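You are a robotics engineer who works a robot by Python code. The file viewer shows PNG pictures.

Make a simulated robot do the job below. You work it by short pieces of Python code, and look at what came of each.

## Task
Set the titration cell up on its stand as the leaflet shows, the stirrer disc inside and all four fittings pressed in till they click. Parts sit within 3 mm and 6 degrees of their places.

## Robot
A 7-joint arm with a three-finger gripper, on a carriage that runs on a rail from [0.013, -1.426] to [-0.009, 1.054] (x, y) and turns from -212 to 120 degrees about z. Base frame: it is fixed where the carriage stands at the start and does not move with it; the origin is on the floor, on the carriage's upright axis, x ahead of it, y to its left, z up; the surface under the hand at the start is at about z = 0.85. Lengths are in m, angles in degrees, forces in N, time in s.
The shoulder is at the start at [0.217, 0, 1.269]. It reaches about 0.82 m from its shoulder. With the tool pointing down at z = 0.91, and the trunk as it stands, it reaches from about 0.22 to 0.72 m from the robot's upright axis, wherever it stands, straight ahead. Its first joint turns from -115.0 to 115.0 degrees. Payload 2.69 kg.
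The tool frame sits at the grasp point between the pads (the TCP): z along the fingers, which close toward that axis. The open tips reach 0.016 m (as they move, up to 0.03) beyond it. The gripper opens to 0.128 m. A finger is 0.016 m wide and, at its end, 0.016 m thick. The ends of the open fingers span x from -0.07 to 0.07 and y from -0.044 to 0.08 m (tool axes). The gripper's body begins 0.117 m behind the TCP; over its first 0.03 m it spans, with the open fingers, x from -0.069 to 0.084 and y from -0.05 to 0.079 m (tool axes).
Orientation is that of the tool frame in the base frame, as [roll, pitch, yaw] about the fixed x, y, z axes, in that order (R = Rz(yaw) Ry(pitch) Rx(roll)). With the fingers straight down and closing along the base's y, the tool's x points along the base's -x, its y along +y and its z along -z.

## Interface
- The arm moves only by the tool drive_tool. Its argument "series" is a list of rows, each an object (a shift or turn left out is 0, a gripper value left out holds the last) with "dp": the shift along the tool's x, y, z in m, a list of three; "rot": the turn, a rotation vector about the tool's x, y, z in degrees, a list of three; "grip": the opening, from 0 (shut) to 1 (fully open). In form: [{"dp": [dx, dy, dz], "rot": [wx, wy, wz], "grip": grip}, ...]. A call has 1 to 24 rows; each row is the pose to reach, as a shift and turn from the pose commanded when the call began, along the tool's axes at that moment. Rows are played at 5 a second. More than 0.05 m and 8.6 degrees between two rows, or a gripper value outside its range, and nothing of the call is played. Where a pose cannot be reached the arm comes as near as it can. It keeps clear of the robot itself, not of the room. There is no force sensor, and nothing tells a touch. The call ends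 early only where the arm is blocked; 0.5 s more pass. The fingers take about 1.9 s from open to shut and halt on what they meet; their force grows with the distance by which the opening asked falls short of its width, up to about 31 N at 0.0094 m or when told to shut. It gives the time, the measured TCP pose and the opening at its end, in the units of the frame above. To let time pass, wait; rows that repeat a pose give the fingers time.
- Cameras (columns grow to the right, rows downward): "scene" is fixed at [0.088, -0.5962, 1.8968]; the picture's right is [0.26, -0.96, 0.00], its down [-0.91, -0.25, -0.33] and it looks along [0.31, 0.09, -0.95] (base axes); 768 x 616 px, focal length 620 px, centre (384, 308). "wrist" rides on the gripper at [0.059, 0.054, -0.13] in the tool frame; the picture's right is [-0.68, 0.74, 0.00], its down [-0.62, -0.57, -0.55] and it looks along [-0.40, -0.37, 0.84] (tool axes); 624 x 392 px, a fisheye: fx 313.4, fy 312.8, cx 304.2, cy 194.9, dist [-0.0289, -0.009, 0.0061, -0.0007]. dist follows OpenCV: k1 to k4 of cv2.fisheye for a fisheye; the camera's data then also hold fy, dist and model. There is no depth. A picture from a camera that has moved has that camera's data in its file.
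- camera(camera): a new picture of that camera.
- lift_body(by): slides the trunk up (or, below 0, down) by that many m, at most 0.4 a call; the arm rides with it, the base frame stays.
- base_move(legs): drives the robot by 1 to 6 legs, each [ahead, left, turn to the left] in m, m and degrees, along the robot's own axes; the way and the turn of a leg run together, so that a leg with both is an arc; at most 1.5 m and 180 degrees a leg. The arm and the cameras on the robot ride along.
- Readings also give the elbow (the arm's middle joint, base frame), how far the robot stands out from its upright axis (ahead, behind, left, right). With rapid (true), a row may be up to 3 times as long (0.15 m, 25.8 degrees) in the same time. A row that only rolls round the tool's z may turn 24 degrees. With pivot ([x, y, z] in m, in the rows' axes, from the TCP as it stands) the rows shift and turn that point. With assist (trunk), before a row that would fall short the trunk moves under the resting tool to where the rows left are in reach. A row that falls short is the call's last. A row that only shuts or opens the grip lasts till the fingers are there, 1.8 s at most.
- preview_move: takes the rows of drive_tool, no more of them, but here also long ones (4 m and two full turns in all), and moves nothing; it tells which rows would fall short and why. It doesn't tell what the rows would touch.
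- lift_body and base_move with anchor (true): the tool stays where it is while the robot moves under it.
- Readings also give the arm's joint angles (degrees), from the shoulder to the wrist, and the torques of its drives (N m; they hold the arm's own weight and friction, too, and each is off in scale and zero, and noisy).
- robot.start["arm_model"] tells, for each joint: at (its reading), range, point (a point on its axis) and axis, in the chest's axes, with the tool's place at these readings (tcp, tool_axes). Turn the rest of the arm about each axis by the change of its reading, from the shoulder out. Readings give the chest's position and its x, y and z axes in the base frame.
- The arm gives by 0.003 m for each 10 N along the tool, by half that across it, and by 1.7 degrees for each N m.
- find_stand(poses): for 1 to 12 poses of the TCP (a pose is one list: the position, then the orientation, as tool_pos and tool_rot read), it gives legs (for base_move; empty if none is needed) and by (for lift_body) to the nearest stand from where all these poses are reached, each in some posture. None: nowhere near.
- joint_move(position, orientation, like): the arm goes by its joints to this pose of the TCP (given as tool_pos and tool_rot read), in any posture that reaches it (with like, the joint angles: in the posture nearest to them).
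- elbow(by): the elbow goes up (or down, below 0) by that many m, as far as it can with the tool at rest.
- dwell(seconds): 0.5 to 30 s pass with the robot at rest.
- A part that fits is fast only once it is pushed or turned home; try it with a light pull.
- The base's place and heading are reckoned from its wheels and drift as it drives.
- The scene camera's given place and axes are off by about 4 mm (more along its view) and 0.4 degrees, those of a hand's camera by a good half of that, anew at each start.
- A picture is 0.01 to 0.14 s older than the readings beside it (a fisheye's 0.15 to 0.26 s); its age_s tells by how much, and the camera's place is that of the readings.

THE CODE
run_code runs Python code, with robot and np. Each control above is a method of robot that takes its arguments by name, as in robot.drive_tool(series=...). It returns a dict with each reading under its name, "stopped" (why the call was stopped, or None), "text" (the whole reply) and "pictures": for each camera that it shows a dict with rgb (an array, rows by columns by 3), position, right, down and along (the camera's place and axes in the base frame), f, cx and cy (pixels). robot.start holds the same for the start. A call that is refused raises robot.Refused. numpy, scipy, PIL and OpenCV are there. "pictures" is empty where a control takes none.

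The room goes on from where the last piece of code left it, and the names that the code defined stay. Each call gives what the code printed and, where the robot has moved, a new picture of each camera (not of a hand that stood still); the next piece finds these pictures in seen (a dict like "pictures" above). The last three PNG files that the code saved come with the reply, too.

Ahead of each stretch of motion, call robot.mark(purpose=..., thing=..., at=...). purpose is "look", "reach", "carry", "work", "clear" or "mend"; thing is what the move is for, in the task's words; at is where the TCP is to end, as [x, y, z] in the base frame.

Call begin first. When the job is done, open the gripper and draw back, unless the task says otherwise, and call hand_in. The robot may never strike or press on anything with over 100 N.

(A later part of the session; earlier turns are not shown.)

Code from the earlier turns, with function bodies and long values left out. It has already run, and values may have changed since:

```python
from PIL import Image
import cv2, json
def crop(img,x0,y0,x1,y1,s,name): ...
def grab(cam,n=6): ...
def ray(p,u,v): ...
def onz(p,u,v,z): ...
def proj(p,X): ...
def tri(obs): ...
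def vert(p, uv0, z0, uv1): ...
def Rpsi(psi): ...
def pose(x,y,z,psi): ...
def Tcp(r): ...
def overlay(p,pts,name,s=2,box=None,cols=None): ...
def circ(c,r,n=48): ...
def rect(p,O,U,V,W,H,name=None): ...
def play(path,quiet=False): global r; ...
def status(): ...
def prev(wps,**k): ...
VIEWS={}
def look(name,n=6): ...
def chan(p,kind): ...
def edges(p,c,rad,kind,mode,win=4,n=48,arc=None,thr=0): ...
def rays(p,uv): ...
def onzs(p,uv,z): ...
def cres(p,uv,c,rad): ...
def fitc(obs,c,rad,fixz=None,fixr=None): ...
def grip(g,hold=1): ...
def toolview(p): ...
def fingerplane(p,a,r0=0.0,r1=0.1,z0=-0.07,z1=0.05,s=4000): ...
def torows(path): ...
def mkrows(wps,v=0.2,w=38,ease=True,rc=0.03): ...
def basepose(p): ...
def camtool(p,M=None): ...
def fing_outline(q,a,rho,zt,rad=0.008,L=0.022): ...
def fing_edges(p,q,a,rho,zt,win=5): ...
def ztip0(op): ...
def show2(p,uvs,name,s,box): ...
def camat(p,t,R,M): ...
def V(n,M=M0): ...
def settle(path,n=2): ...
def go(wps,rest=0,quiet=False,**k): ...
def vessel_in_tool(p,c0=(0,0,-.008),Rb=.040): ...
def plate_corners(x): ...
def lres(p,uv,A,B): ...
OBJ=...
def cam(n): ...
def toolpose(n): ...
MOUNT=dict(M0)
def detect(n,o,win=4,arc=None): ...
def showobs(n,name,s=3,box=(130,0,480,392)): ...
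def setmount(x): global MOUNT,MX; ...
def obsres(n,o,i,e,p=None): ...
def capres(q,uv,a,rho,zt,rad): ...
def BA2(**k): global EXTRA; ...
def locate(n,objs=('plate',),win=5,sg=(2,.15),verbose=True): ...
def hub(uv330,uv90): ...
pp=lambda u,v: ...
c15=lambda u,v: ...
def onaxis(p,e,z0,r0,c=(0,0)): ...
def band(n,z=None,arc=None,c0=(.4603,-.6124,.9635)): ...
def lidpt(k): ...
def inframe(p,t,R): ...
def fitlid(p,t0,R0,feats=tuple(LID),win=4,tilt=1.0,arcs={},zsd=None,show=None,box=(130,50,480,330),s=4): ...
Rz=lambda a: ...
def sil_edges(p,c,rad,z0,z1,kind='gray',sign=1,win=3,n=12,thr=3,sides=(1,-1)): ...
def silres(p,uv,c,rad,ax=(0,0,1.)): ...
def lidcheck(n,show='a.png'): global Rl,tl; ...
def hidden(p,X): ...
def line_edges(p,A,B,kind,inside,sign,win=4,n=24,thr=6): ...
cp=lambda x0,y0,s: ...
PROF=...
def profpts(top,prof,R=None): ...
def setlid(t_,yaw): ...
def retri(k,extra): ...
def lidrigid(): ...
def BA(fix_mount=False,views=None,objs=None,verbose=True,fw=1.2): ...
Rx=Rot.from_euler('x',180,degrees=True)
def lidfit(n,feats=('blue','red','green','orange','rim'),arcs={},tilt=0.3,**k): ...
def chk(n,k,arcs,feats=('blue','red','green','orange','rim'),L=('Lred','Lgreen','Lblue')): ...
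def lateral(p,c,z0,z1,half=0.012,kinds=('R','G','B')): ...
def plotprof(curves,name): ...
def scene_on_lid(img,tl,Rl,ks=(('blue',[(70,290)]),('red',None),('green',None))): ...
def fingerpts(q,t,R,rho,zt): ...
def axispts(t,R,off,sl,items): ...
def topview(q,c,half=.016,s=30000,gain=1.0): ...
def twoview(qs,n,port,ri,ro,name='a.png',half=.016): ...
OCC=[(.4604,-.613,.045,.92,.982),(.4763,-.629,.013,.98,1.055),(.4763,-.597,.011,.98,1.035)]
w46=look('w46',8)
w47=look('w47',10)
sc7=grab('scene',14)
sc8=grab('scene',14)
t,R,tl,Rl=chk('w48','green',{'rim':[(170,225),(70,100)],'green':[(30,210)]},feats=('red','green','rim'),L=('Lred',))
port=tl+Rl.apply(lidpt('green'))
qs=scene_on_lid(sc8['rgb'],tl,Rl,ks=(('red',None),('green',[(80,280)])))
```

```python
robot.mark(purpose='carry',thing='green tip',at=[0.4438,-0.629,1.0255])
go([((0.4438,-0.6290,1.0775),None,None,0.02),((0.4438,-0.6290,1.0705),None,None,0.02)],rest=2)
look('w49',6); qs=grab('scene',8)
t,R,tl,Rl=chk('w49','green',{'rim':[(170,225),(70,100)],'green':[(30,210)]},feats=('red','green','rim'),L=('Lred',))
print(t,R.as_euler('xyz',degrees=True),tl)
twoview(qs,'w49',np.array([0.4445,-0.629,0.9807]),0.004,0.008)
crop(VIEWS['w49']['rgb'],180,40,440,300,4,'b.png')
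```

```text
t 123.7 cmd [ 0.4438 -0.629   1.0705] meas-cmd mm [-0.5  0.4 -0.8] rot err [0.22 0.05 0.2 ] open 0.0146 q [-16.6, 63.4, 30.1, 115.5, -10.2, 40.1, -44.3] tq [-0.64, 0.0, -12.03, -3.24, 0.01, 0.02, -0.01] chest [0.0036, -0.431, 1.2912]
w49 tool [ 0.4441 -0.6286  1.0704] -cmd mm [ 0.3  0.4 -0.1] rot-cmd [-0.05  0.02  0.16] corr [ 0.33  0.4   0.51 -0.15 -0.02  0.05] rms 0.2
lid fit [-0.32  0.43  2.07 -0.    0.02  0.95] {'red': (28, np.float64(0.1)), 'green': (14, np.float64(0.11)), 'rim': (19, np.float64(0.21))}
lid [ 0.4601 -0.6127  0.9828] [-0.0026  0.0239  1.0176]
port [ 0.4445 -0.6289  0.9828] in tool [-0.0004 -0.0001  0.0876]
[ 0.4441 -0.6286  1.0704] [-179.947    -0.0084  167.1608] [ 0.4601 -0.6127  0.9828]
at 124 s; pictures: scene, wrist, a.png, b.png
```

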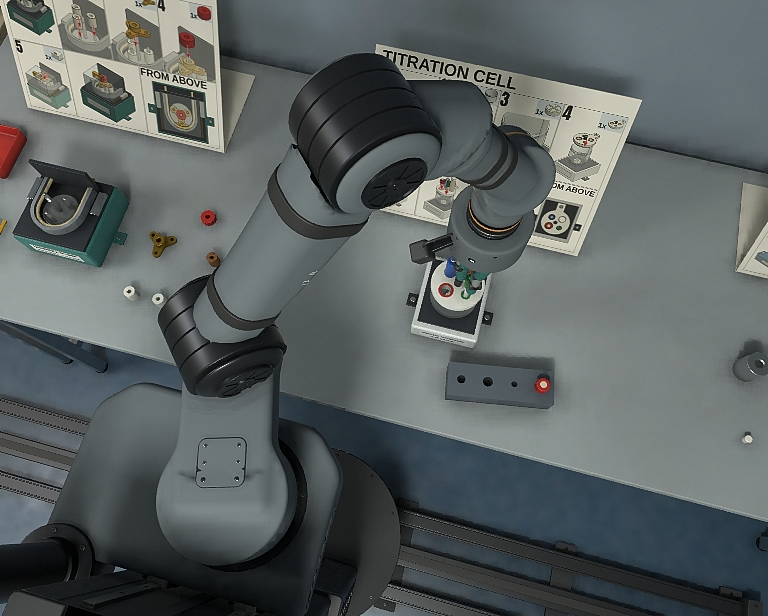

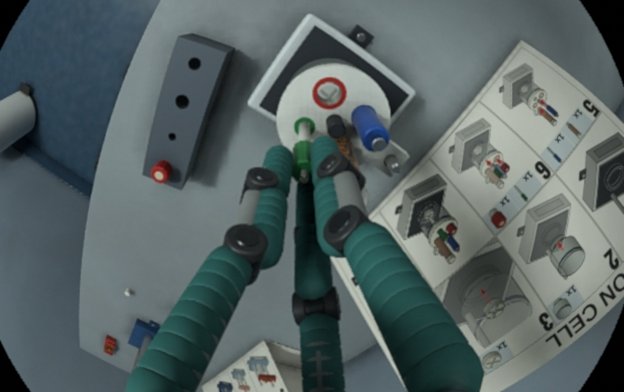

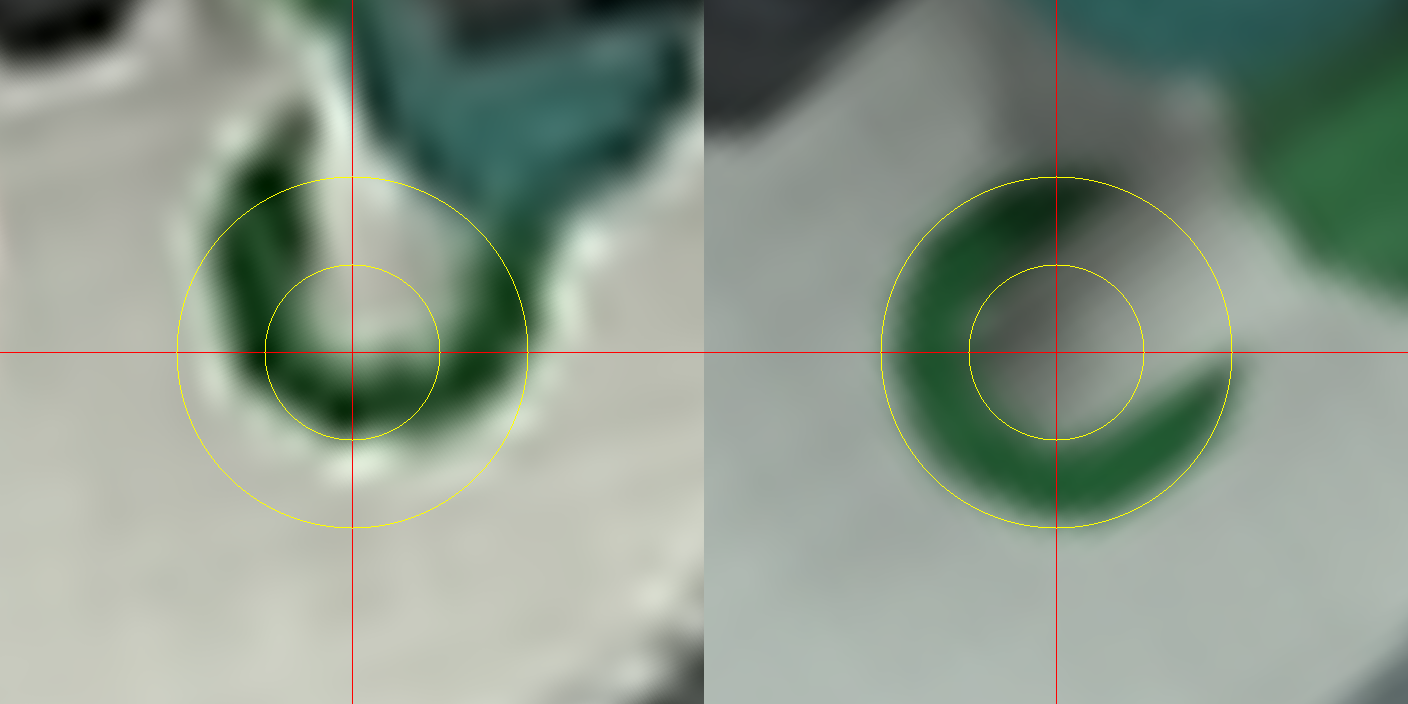

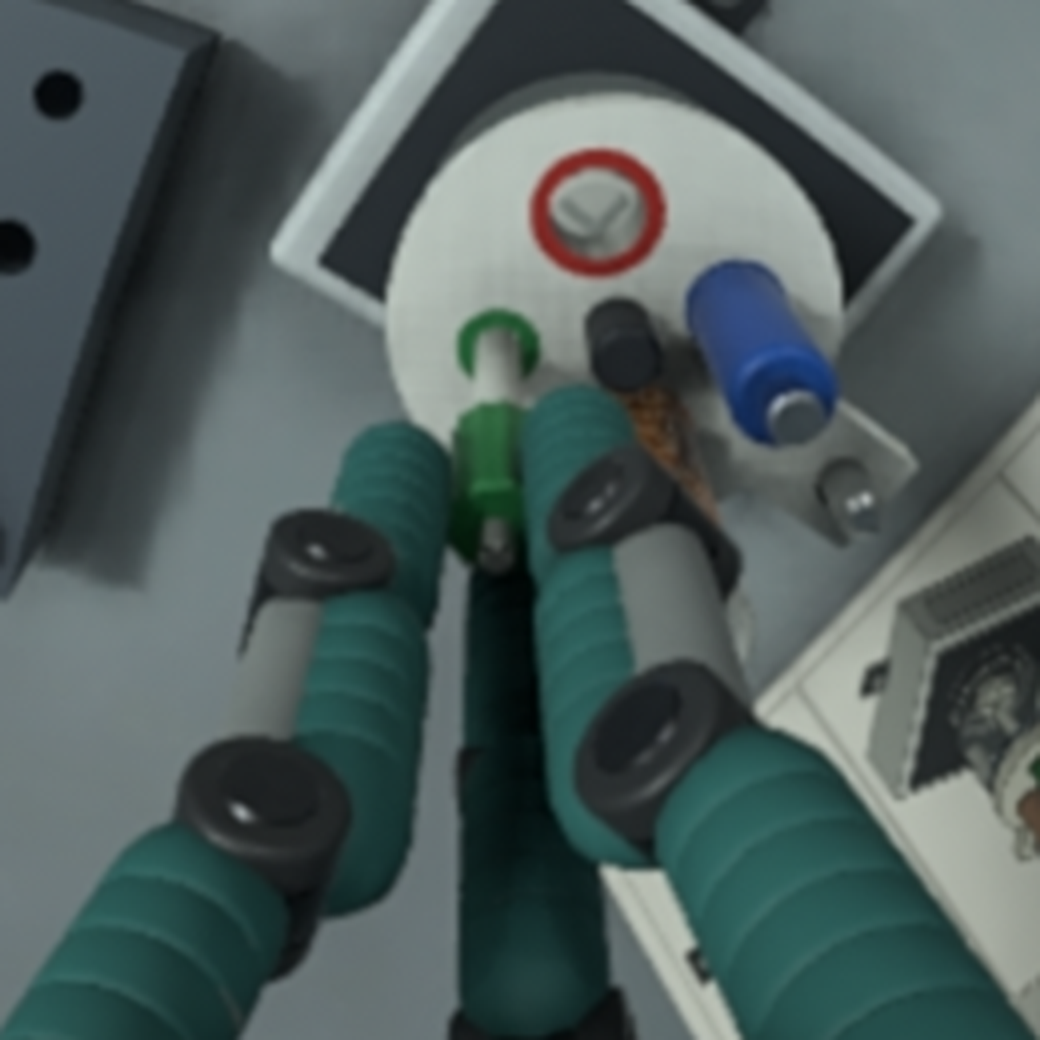

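```python
go([((0.4438,-0.6290,1.0300),None,None,0.04)],rest=2)
look('w50',6); qs=grab('scene',8)
t,R,tl,Rl=chk('w50','green',{'rim':[(170,225),(70,100)],'green':[(60,200)]},feats=('red','rim'),L=('Lred',))
crop(VIEWS['w50']['rgb'],180,40,440,300,4,'b.png')
crop(qs['rgb'],400,240,510,350,8,'a.png')
```

```text
t 125.8 cmd [ 0.4438 -0.629   1.03  ] meas-cmd mm [-0.8  1.3 -0.8] rot err [ 0.19 -0.04  0.2 ] open 0.0146 q [-17.5, 64.5, 36.6, 116.0, -7.9, 31.8, -42.4] tq [-0.47, 0.09, -12.42, -3.19, -0.09, 0.08, 0.05] chest [0.0036, -0.431, 1.2912]
w50 tool [ 0.4443 -0.6289  1.03  ] -cmd mm [0.5 0.1 0. ] rot-cmd [-0.11  0.03  0.16] corr [ 0.91  0.04  0.49 -0.19  0.06  0.03] rms 0.22
lid fit [-0.15  0.35  1.01  0.03  0.03  0.99] {'red': (28, np.float64(0.1)), 'rim': (15, np.float64(0.24))}
lid [ 0.4602 -0.6127  0.9817] [0.0289 0.0273 1.0583]
port [ 0.4446 -0.6289  0.9817] in tool [-0.0003  0.0002  0.0483]
at 126 s; pictures: scene, wrist, b.png, a.png
```

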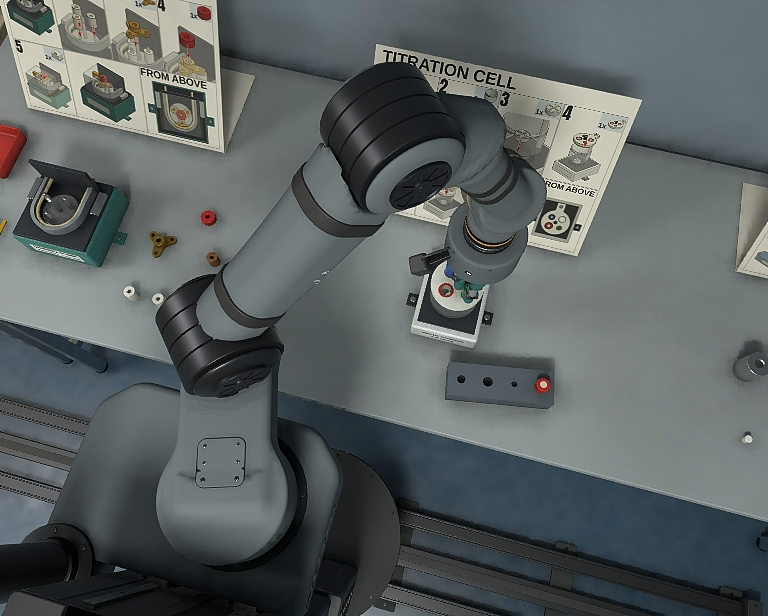

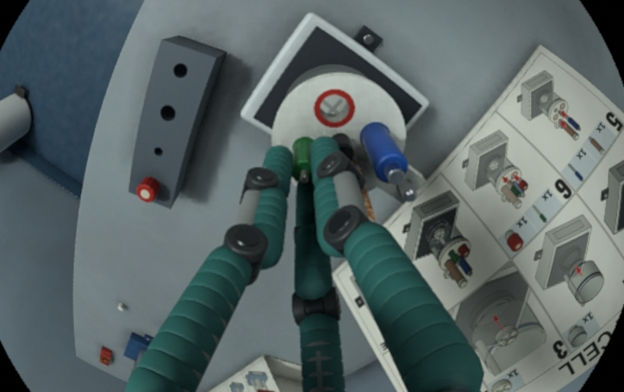

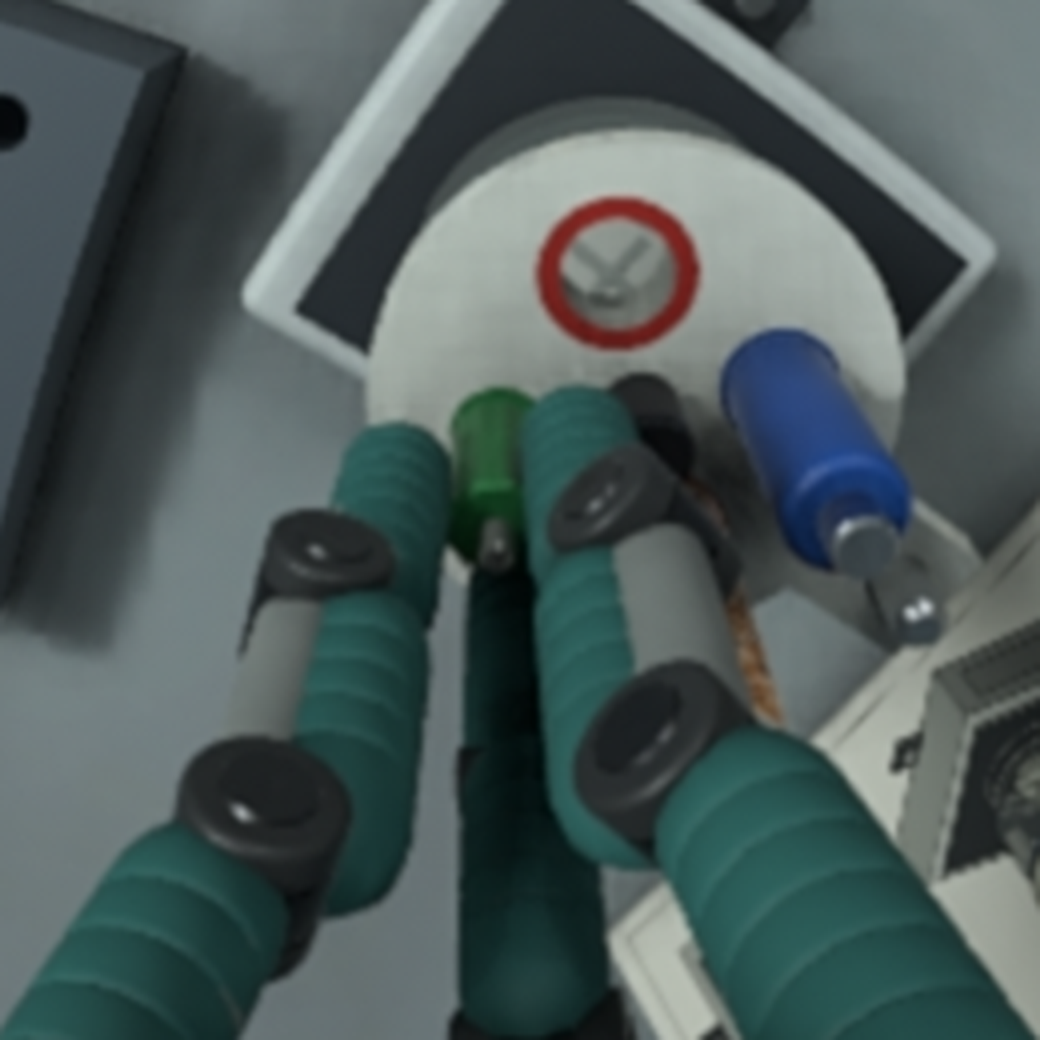

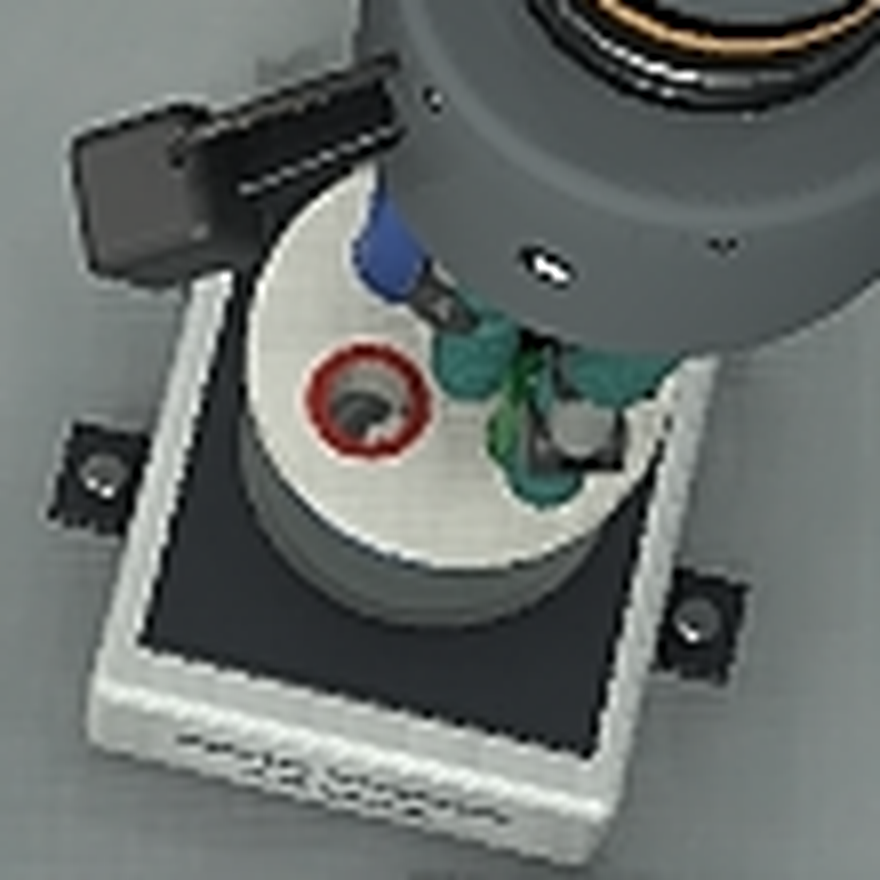

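```python
robot.mark(purpose='work',thing='green tip',at=[0.4438,-0.629,1.020])
go([((0.4438,-0.6290,1.0200),None,None,0.015)],rest=2)
look('w51',6); qs=grab('scene',8)
t,R,tl,Rl=chk('w51','green',{'rim':[(170,225),(70,100)],'green':[(60,200)]},feats=('red','rim'),L=('Lred',))
crop(VIEWS['w51']['rgb'],180,40,440,300,4,'b.png')
crop(qs['rgb'],400,240,510,350,8,'a.png')
```

```text
t 127.5 cmd [ 0.4438 -0.629   1.02  ] meas-cmd mm [-0.5  0.7  7.1] rot err [ 0.17 -0.14  0.2 ] open 0.0146 q [-17.5, 64.5, 37.3, 115.9, -7.6, 31.1, -42.3] tq [-0.56, 0.38, -7.4, -0.79, -0.13, -0.11, 0.02] chest [0.0026, -0.4299, 1.291]
w51 tool [ 0.4447 -0.6287  1.0271] -cmd mm [0.9 0.3 7.1] rot-cmd [-0.23  0.25  0.15] corr [ 0.81  0.38  2.58 -0.3   0.34  0.04] rms 0.41
lid fit [-0.16  0.45  1.27  0.02  0.02  1.18] {'red': (28, np.float64(0.1)), 'rim': (16, np.float64(0.19))}
lid [ 0.4602 -0.6127  0.982 ] [0.0197 0.019  1.2496]
port [ 0.4447 -0.6289  0.982 ] in tool [-0.0001  0.      0.0452]
at 128 s; pictures: scene, wrist, b.png, a.png
```

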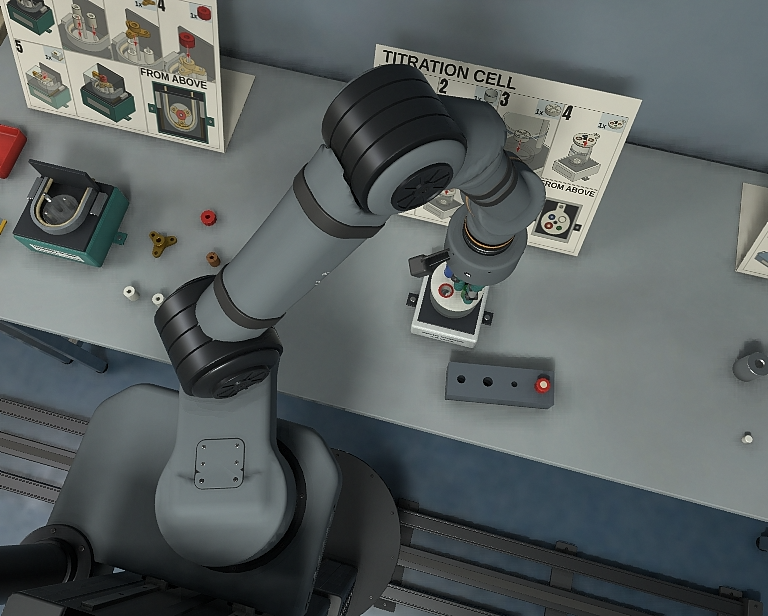

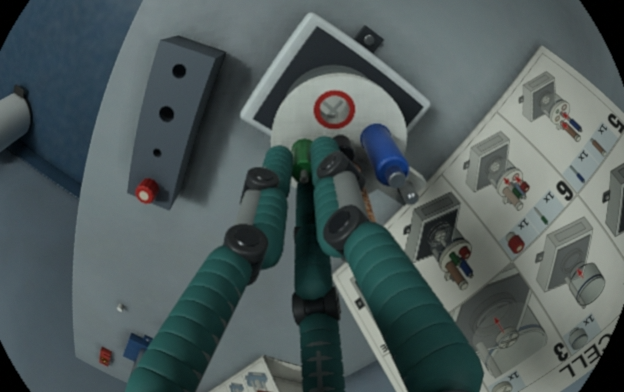

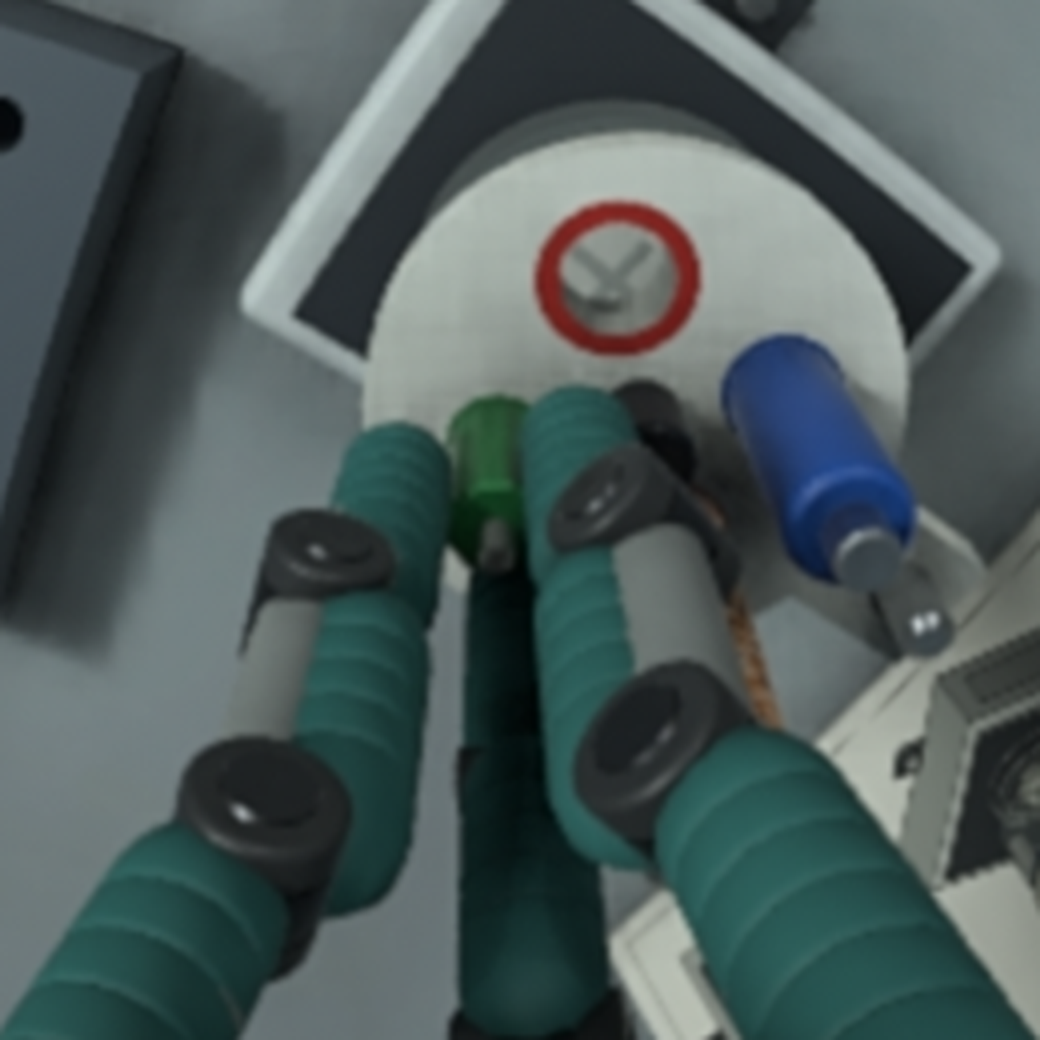

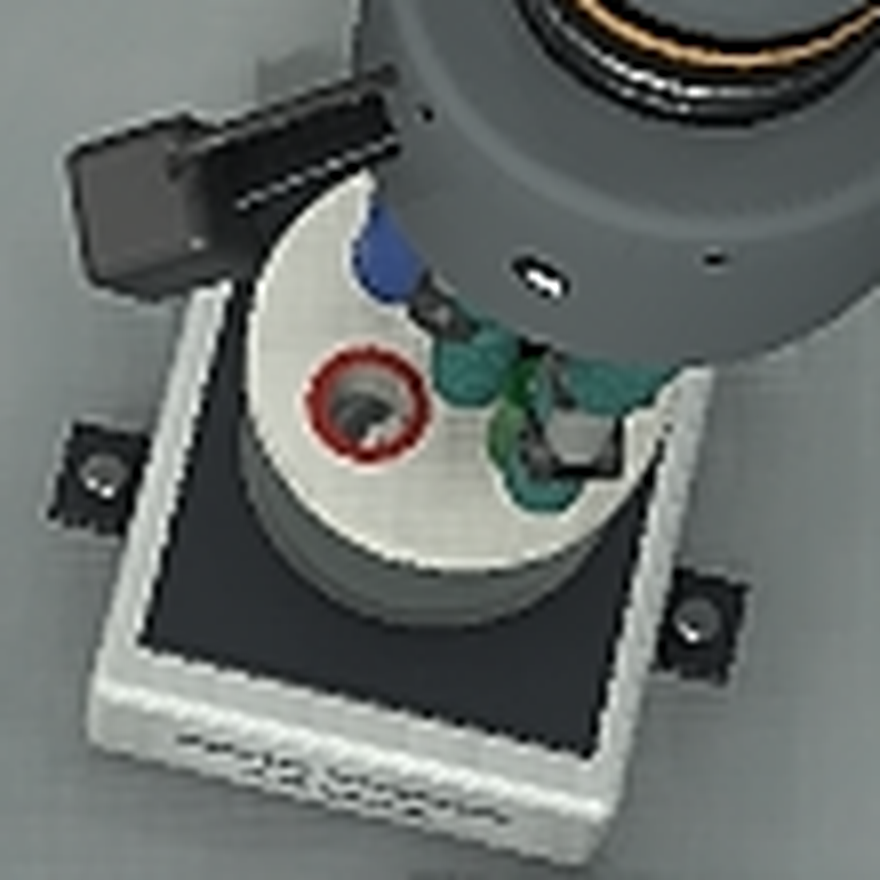

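```python
robot.mark(purpose='work',thing='green tip',at=[0.4441,-0.6288,1.030])
go([((0.4440,-0.6289,1.0305),None,None,0.02)],rest=2)
look('w52',6); qs=grab('scene',8)
t,R,tl,Rl=chk('w52','green',{'rim':[(170,225),(70,100)],'green':[(60,200)]},feats=('red','rim'),L=())
a=[VIEWS[k]['rgb'][60:220,230:430] for k in ('w50','w51','w52')]
im=np.hstack([np.asarray(x,dtype=np.uint8) for x in a]); Image.fromarray(im).resize((im.shape[1]*3,im.shape[0]*3),Image.BICUBIC).save('b.png')
crop(qs['rgb'],400,240,510,350,8,'a.png')
```

```text
t 129.0 cmd [ 0.444  -0.6289  1.0305] meas-cmd mm [ 0.3 -0.1 -0.6] rot err [0.12 0.08 0.2 ] open 0.0146 q [-17.4, 64.3, 36.6, 116.0, -8.2, 31.8, -42.0] tq [-0.66, -0.14, -13.15, -3.17, 0.0, 0.16, -0.07] chest [0.0028, -0.4305, 1.2919]
w52 tool [ 0.4442 -0.6295  1.0294] -cmd mm [ 0.2 -0.6 -1.1] rot-cmd [0.04 0.08 0.2 ] corr [-0.12 -0.23 -0.53 -0.01  0.01  0.07] rms 0.13
lid fit [-0.67 -0.02  3.32  0.    0.02  1.35] {'red': (28, np.float64(0.08)), 'rim': (16, np.float64(0.2))}
lid [ 0.4597 -0.6131  0.984 ] [0.0045 0.0203 1.4213]
port [ 0.4442 -0.6294  0.984 ] in tool [-0.0001  0.0001  0.0453]
at 129 s; pictures: scene, wrist, b.png, a.png
```

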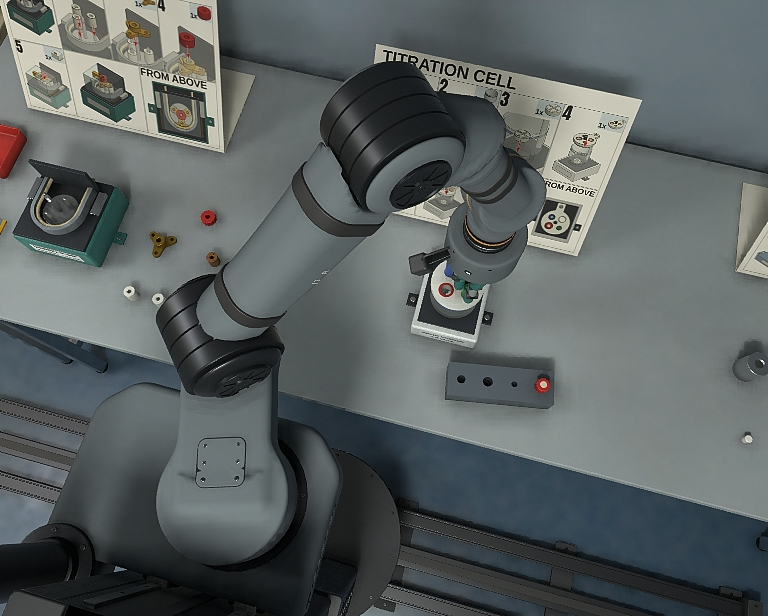

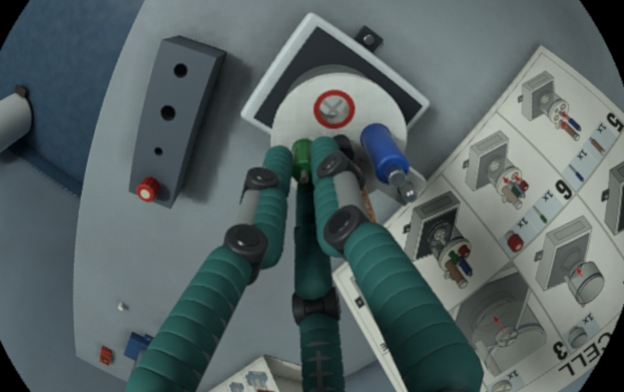

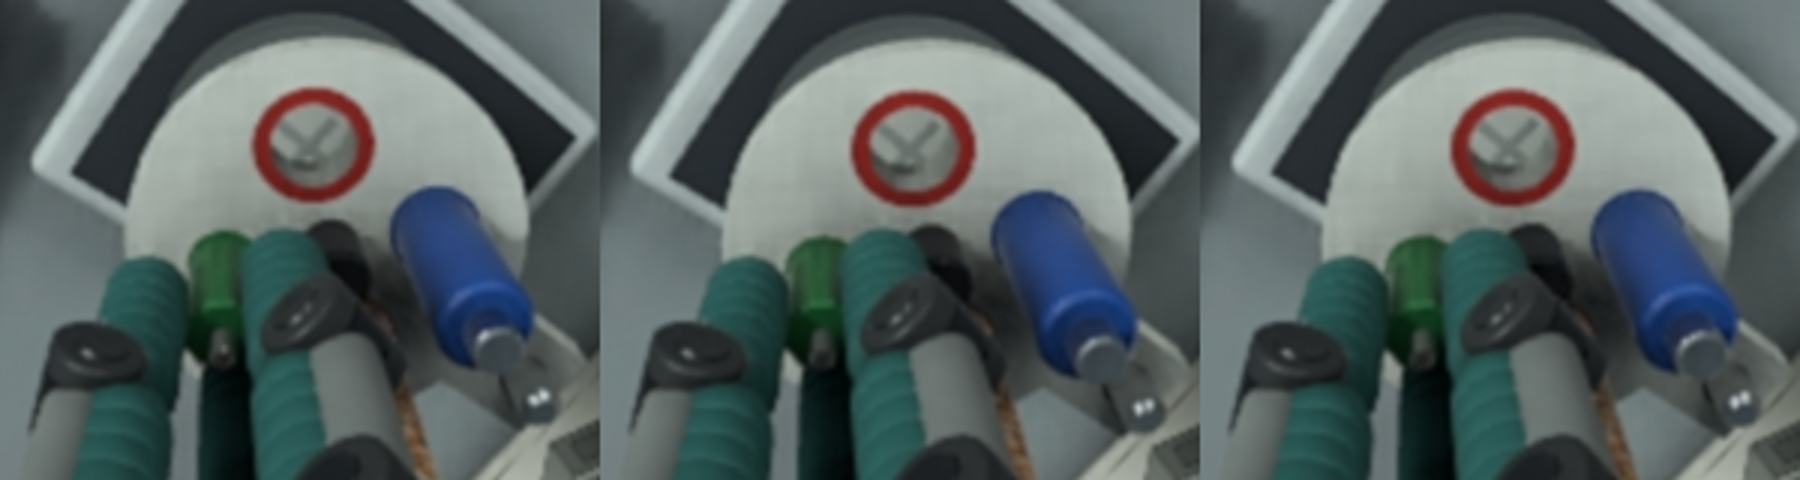

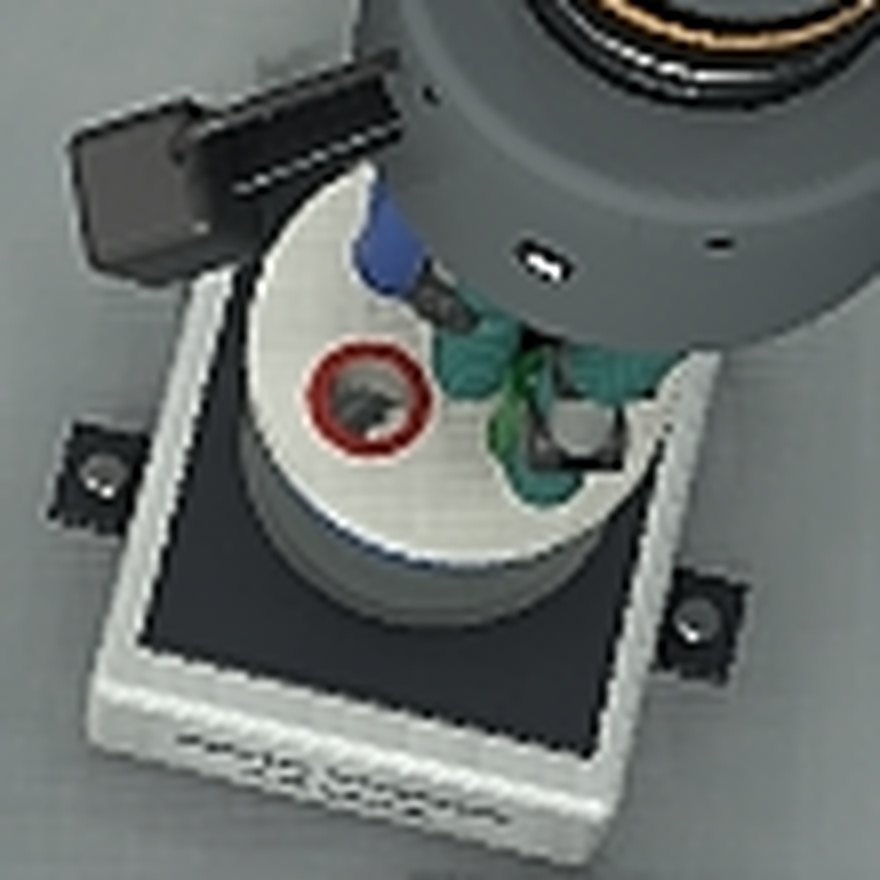

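```python
print(len(OCC), [ (type(o), getattr(o,'shape',o if not hasattr(o,'shape') else None)) for o in OCC[:6]])
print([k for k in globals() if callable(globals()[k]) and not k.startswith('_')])
print(MOUNT)
Image.fromarray(VIEWS['w17']['rgb']).resize((1248,784),Image.BICUBIC).save('a.png')
Image.fromarray(VIEWS['w35']['rgb']).resize((1248,784),Image.BICUBIC).save('b.png')
Image.fromarray(VIEWS['w45']['rgb']).resize((1248,784),Image.BICUBIC).save('c.png')
```

```text
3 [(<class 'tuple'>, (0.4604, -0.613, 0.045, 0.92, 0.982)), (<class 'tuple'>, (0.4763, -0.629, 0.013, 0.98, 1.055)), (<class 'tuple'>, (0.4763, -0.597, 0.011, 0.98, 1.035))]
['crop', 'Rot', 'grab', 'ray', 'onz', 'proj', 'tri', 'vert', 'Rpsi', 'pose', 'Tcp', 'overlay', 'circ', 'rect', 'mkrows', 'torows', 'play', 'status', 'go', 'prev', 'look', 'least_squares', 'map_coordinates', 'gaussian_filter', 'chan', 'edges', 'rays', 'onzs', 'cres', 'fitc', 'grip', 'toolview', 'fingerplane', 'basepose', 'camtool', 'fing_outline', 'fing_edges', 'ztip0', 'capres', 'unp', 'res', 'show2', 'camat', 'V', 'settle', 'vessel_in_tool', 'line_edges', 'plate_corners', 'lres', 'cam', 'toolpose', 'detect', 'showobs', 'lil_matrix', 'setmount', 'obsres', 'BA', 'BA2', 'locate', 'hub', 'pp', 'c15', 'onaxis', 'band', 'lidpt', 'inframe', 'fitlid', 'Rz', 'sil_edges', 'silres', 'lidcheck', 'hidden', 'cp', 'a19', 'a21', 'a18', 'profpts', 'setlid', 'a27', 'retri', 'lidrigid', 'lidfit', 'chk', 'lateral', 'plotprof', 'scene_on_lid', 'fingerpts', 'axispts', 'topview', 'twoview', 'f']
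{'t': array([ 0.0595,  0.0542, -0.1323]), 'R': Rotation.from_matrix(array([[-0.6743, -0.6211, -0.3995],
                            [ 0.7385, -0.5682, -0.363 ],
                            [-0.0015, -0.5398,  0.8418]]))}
at 129 s; pictures: a.png, b.png, c.png
```

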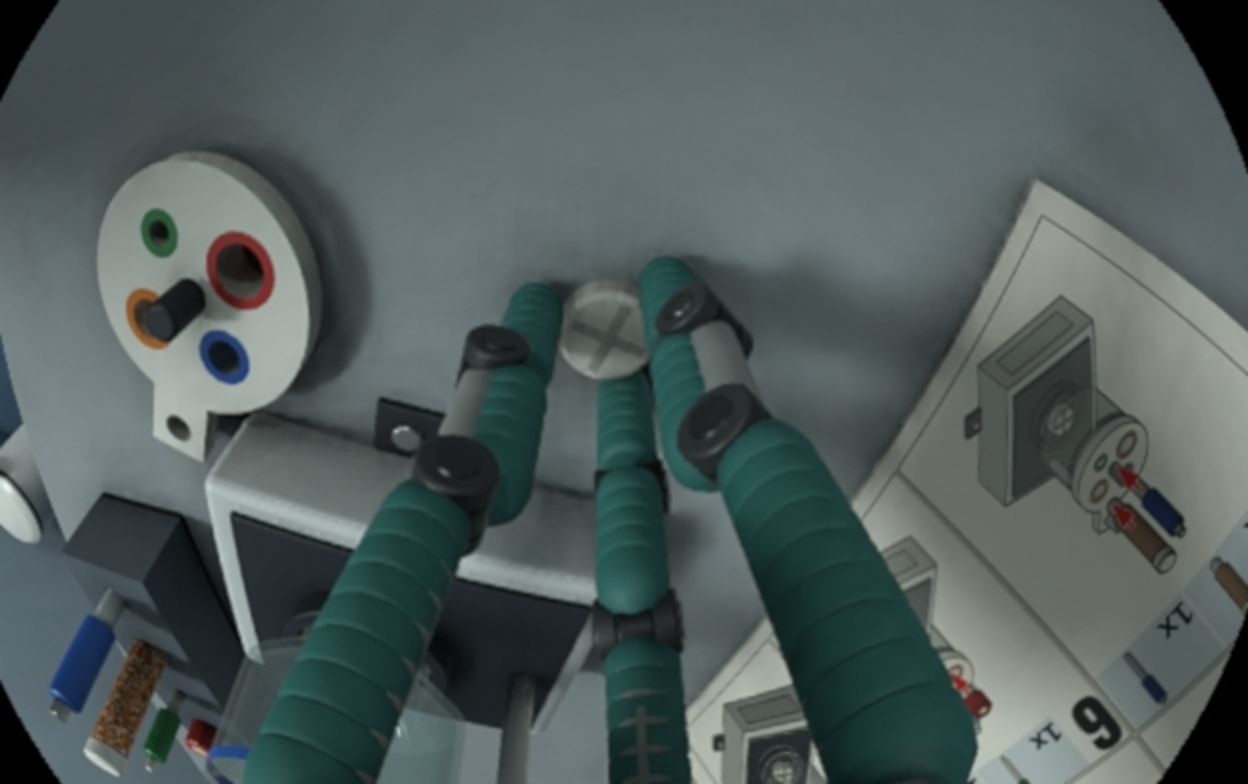

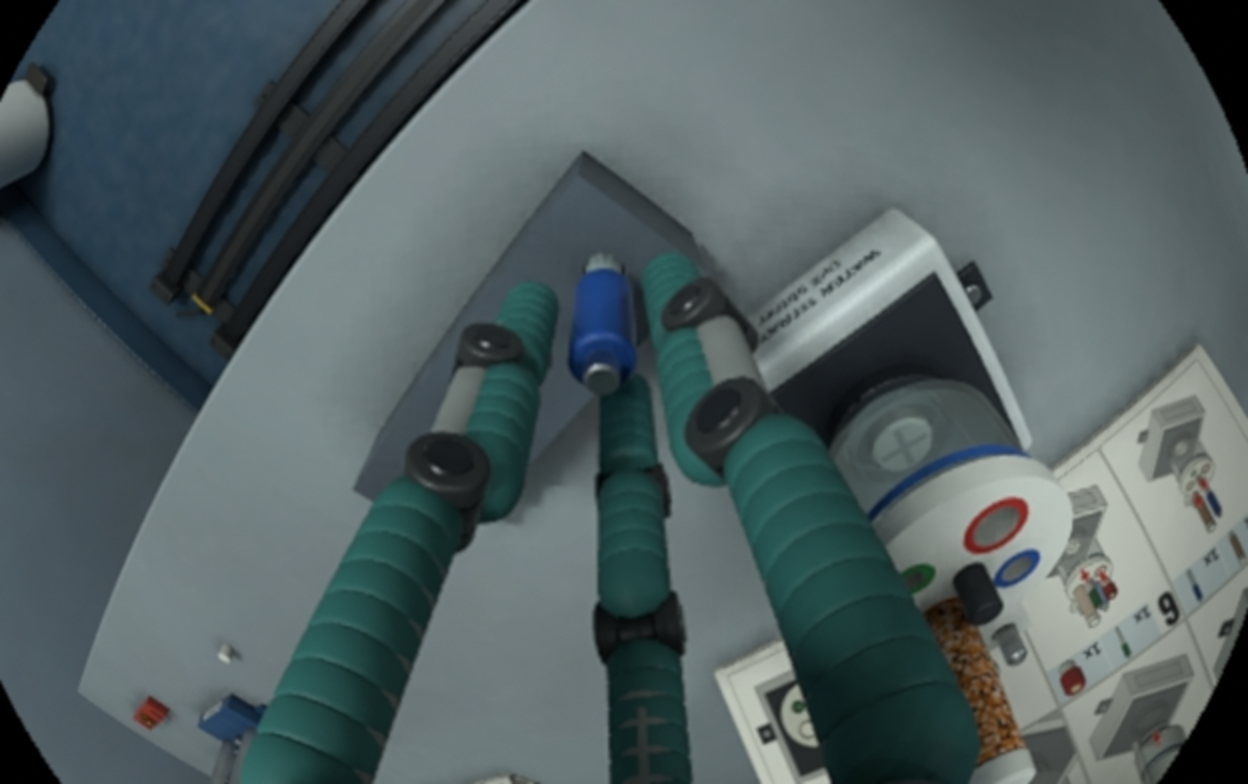

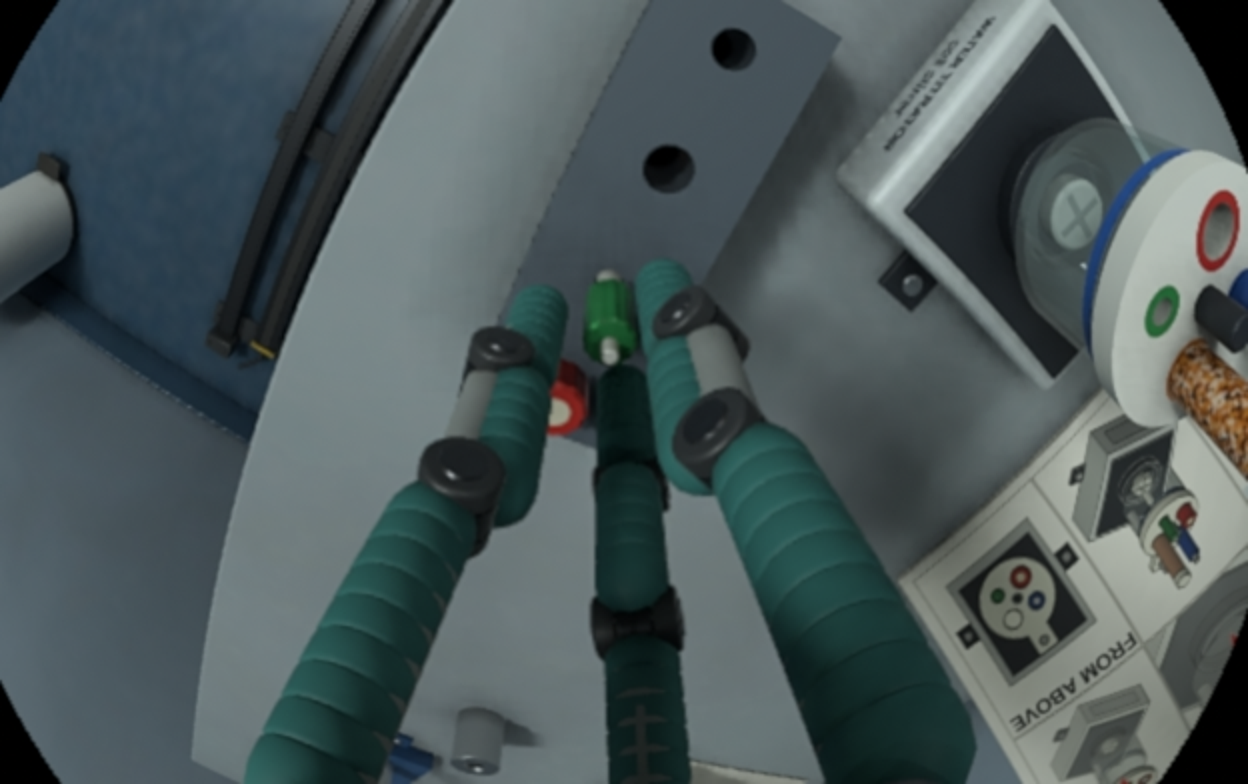

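```python
T=OBJ['Tred']; print(T)
tiles=[]
for n in VIEWS:
    if not n.startswith('w'): continue
    q=cam(n); u,v=proj(q,np.array([T[:3]-[0,0,0.009]]))[0]; d=np.linalg.norm(q['position']-T[:3])
    el=np.degrees(np.arcsin((q['position'][2]-T[2])/d))
    if 20<u<604 and 20<v<372: print(n,round(u),round(v),'dist',round(d,3),'elev',round(el))
```

```text
[ 0.3525 -0.7876  0.9113]
w1 90 99 dist 0.546 elev 49
w2 173 353 dist 0.528 elev 23
w5 153 260 dist 0.336 elev 37
w6 176 355 dist 0.512 elev 23
w12 152 260 dist 0.331 elev 37
w13 146 277 dist 0.318 elev 34
w14 146 279 dist 0.317 elev 33
w15 109 351 dist 0.424 elev 18
w16 100 369 dist 0.414 elev 14
w17 101 369 dist 0.413 elev 14
w18 106 358 dist 0.418 elev 17
w19 154 262 dist 0.33 elev 37
w20 143 284 dist 0.314 elev 32
w21 143 282 dist 0.316 elev 32
w22 58 327 dist 0.346 elev 17
w27 238 224 dist 0.241 elev 48
w28 235 223 dist 0.24 elev 49
w29 129 120 dist 0.373 elev 53
w30 122 126 dist 0.357 elev 52
w31 115 131 dist 0.347 elev 50
w32 115 131 dist 0.347 elev 50
w33 116 130 dist 0.349 elev 50
w34 117 132 dist 0.347 elev 50
w35 210 252 dist 0.273 elev 43
w36 212 251 dist 0.272 elev 43
w37 128 129 dist 0.414 elev 52
w38 125 132 dist 0.406 elev 52
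w39 121 136 dist 0.396 elev 50
w40 101 153 dist 0.363 elev 46
w41 98 155 dist 0.357 elev 45
w42 98 155 dist 0.358 elev 45
w43 99 155 dist 0.359 elev 45
w44 97 156 dist 0.356 elev 45
w45 279 196 dist 0.216 elev 55
w46 279 196 dist 0.216 elev 55
w47 169 162 dist 0.389 elev 54
w48 165 167 dist 0.379 elev 53
w49 162 171 dist 0.371 elev 52
w50 149 188 dist 0.34 elev 48
w51 148 189 dist 0.338 elev 47
w52 149 189 dist 0.339 elev 48
at 129 s; pictures: none, as the robot has not moved
```

```python
def sideview(n,c,half=0.025,s=9000,gain=1.5):
    q=cam(n); d=q['position']-c; d/=np.linalg.norm(d)
    rt=np.cross([0,0,1.],d); rt/=np.linalg.norm(rt); up=np.cross(d,rt); W=int(2*half*s)
    im=rect(q,c-half*rt+half*up,2*half*rt,-2*half*up,W,W); im=np.ascontiguousarray(np.clip(im*gain,0,255).astype(np.uint8))
    def pp_(X):
        o=q['position']; k=((c-o)@d)/((X-o)@d); Y=o+(X-o)*k[:,None]-c
        return np.c_[(Y@rt+half)*s,(half-Y@up)*s]
    return im,pp_
T=np.array(OBJ['Tred'][:3]); tiles=[]
for n in ('w22','w21','w27','w35','w45','w50','w52','w40'):
    im,pp_=sideview(n,T-[0,0,0.009])
    for X,col in((circ(T,0.011,24),(255,255,0)),(circ(T,0.0055,12),(0,255,255)),(circ(T-[0,0,0.018],0.011,24),(0,255,0))):
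        for u,v in pp_(X): cv2.circle(im,(int(u),int(v)),1,col,-1)
    cv2.putText(im,n,(5,20),0,0.6,(255,255,255),1); tiles.append(im)
Image.fromarray(np.vstack([np.hstack(tiles[:4]),np.hstack(tiles[4:])])).save('a.png')
crop(VIEWS['w1']['rgb'],200,80,520,330,4,'b.png')
```

```text
at 129 s; pictures: a.png, b.png
```

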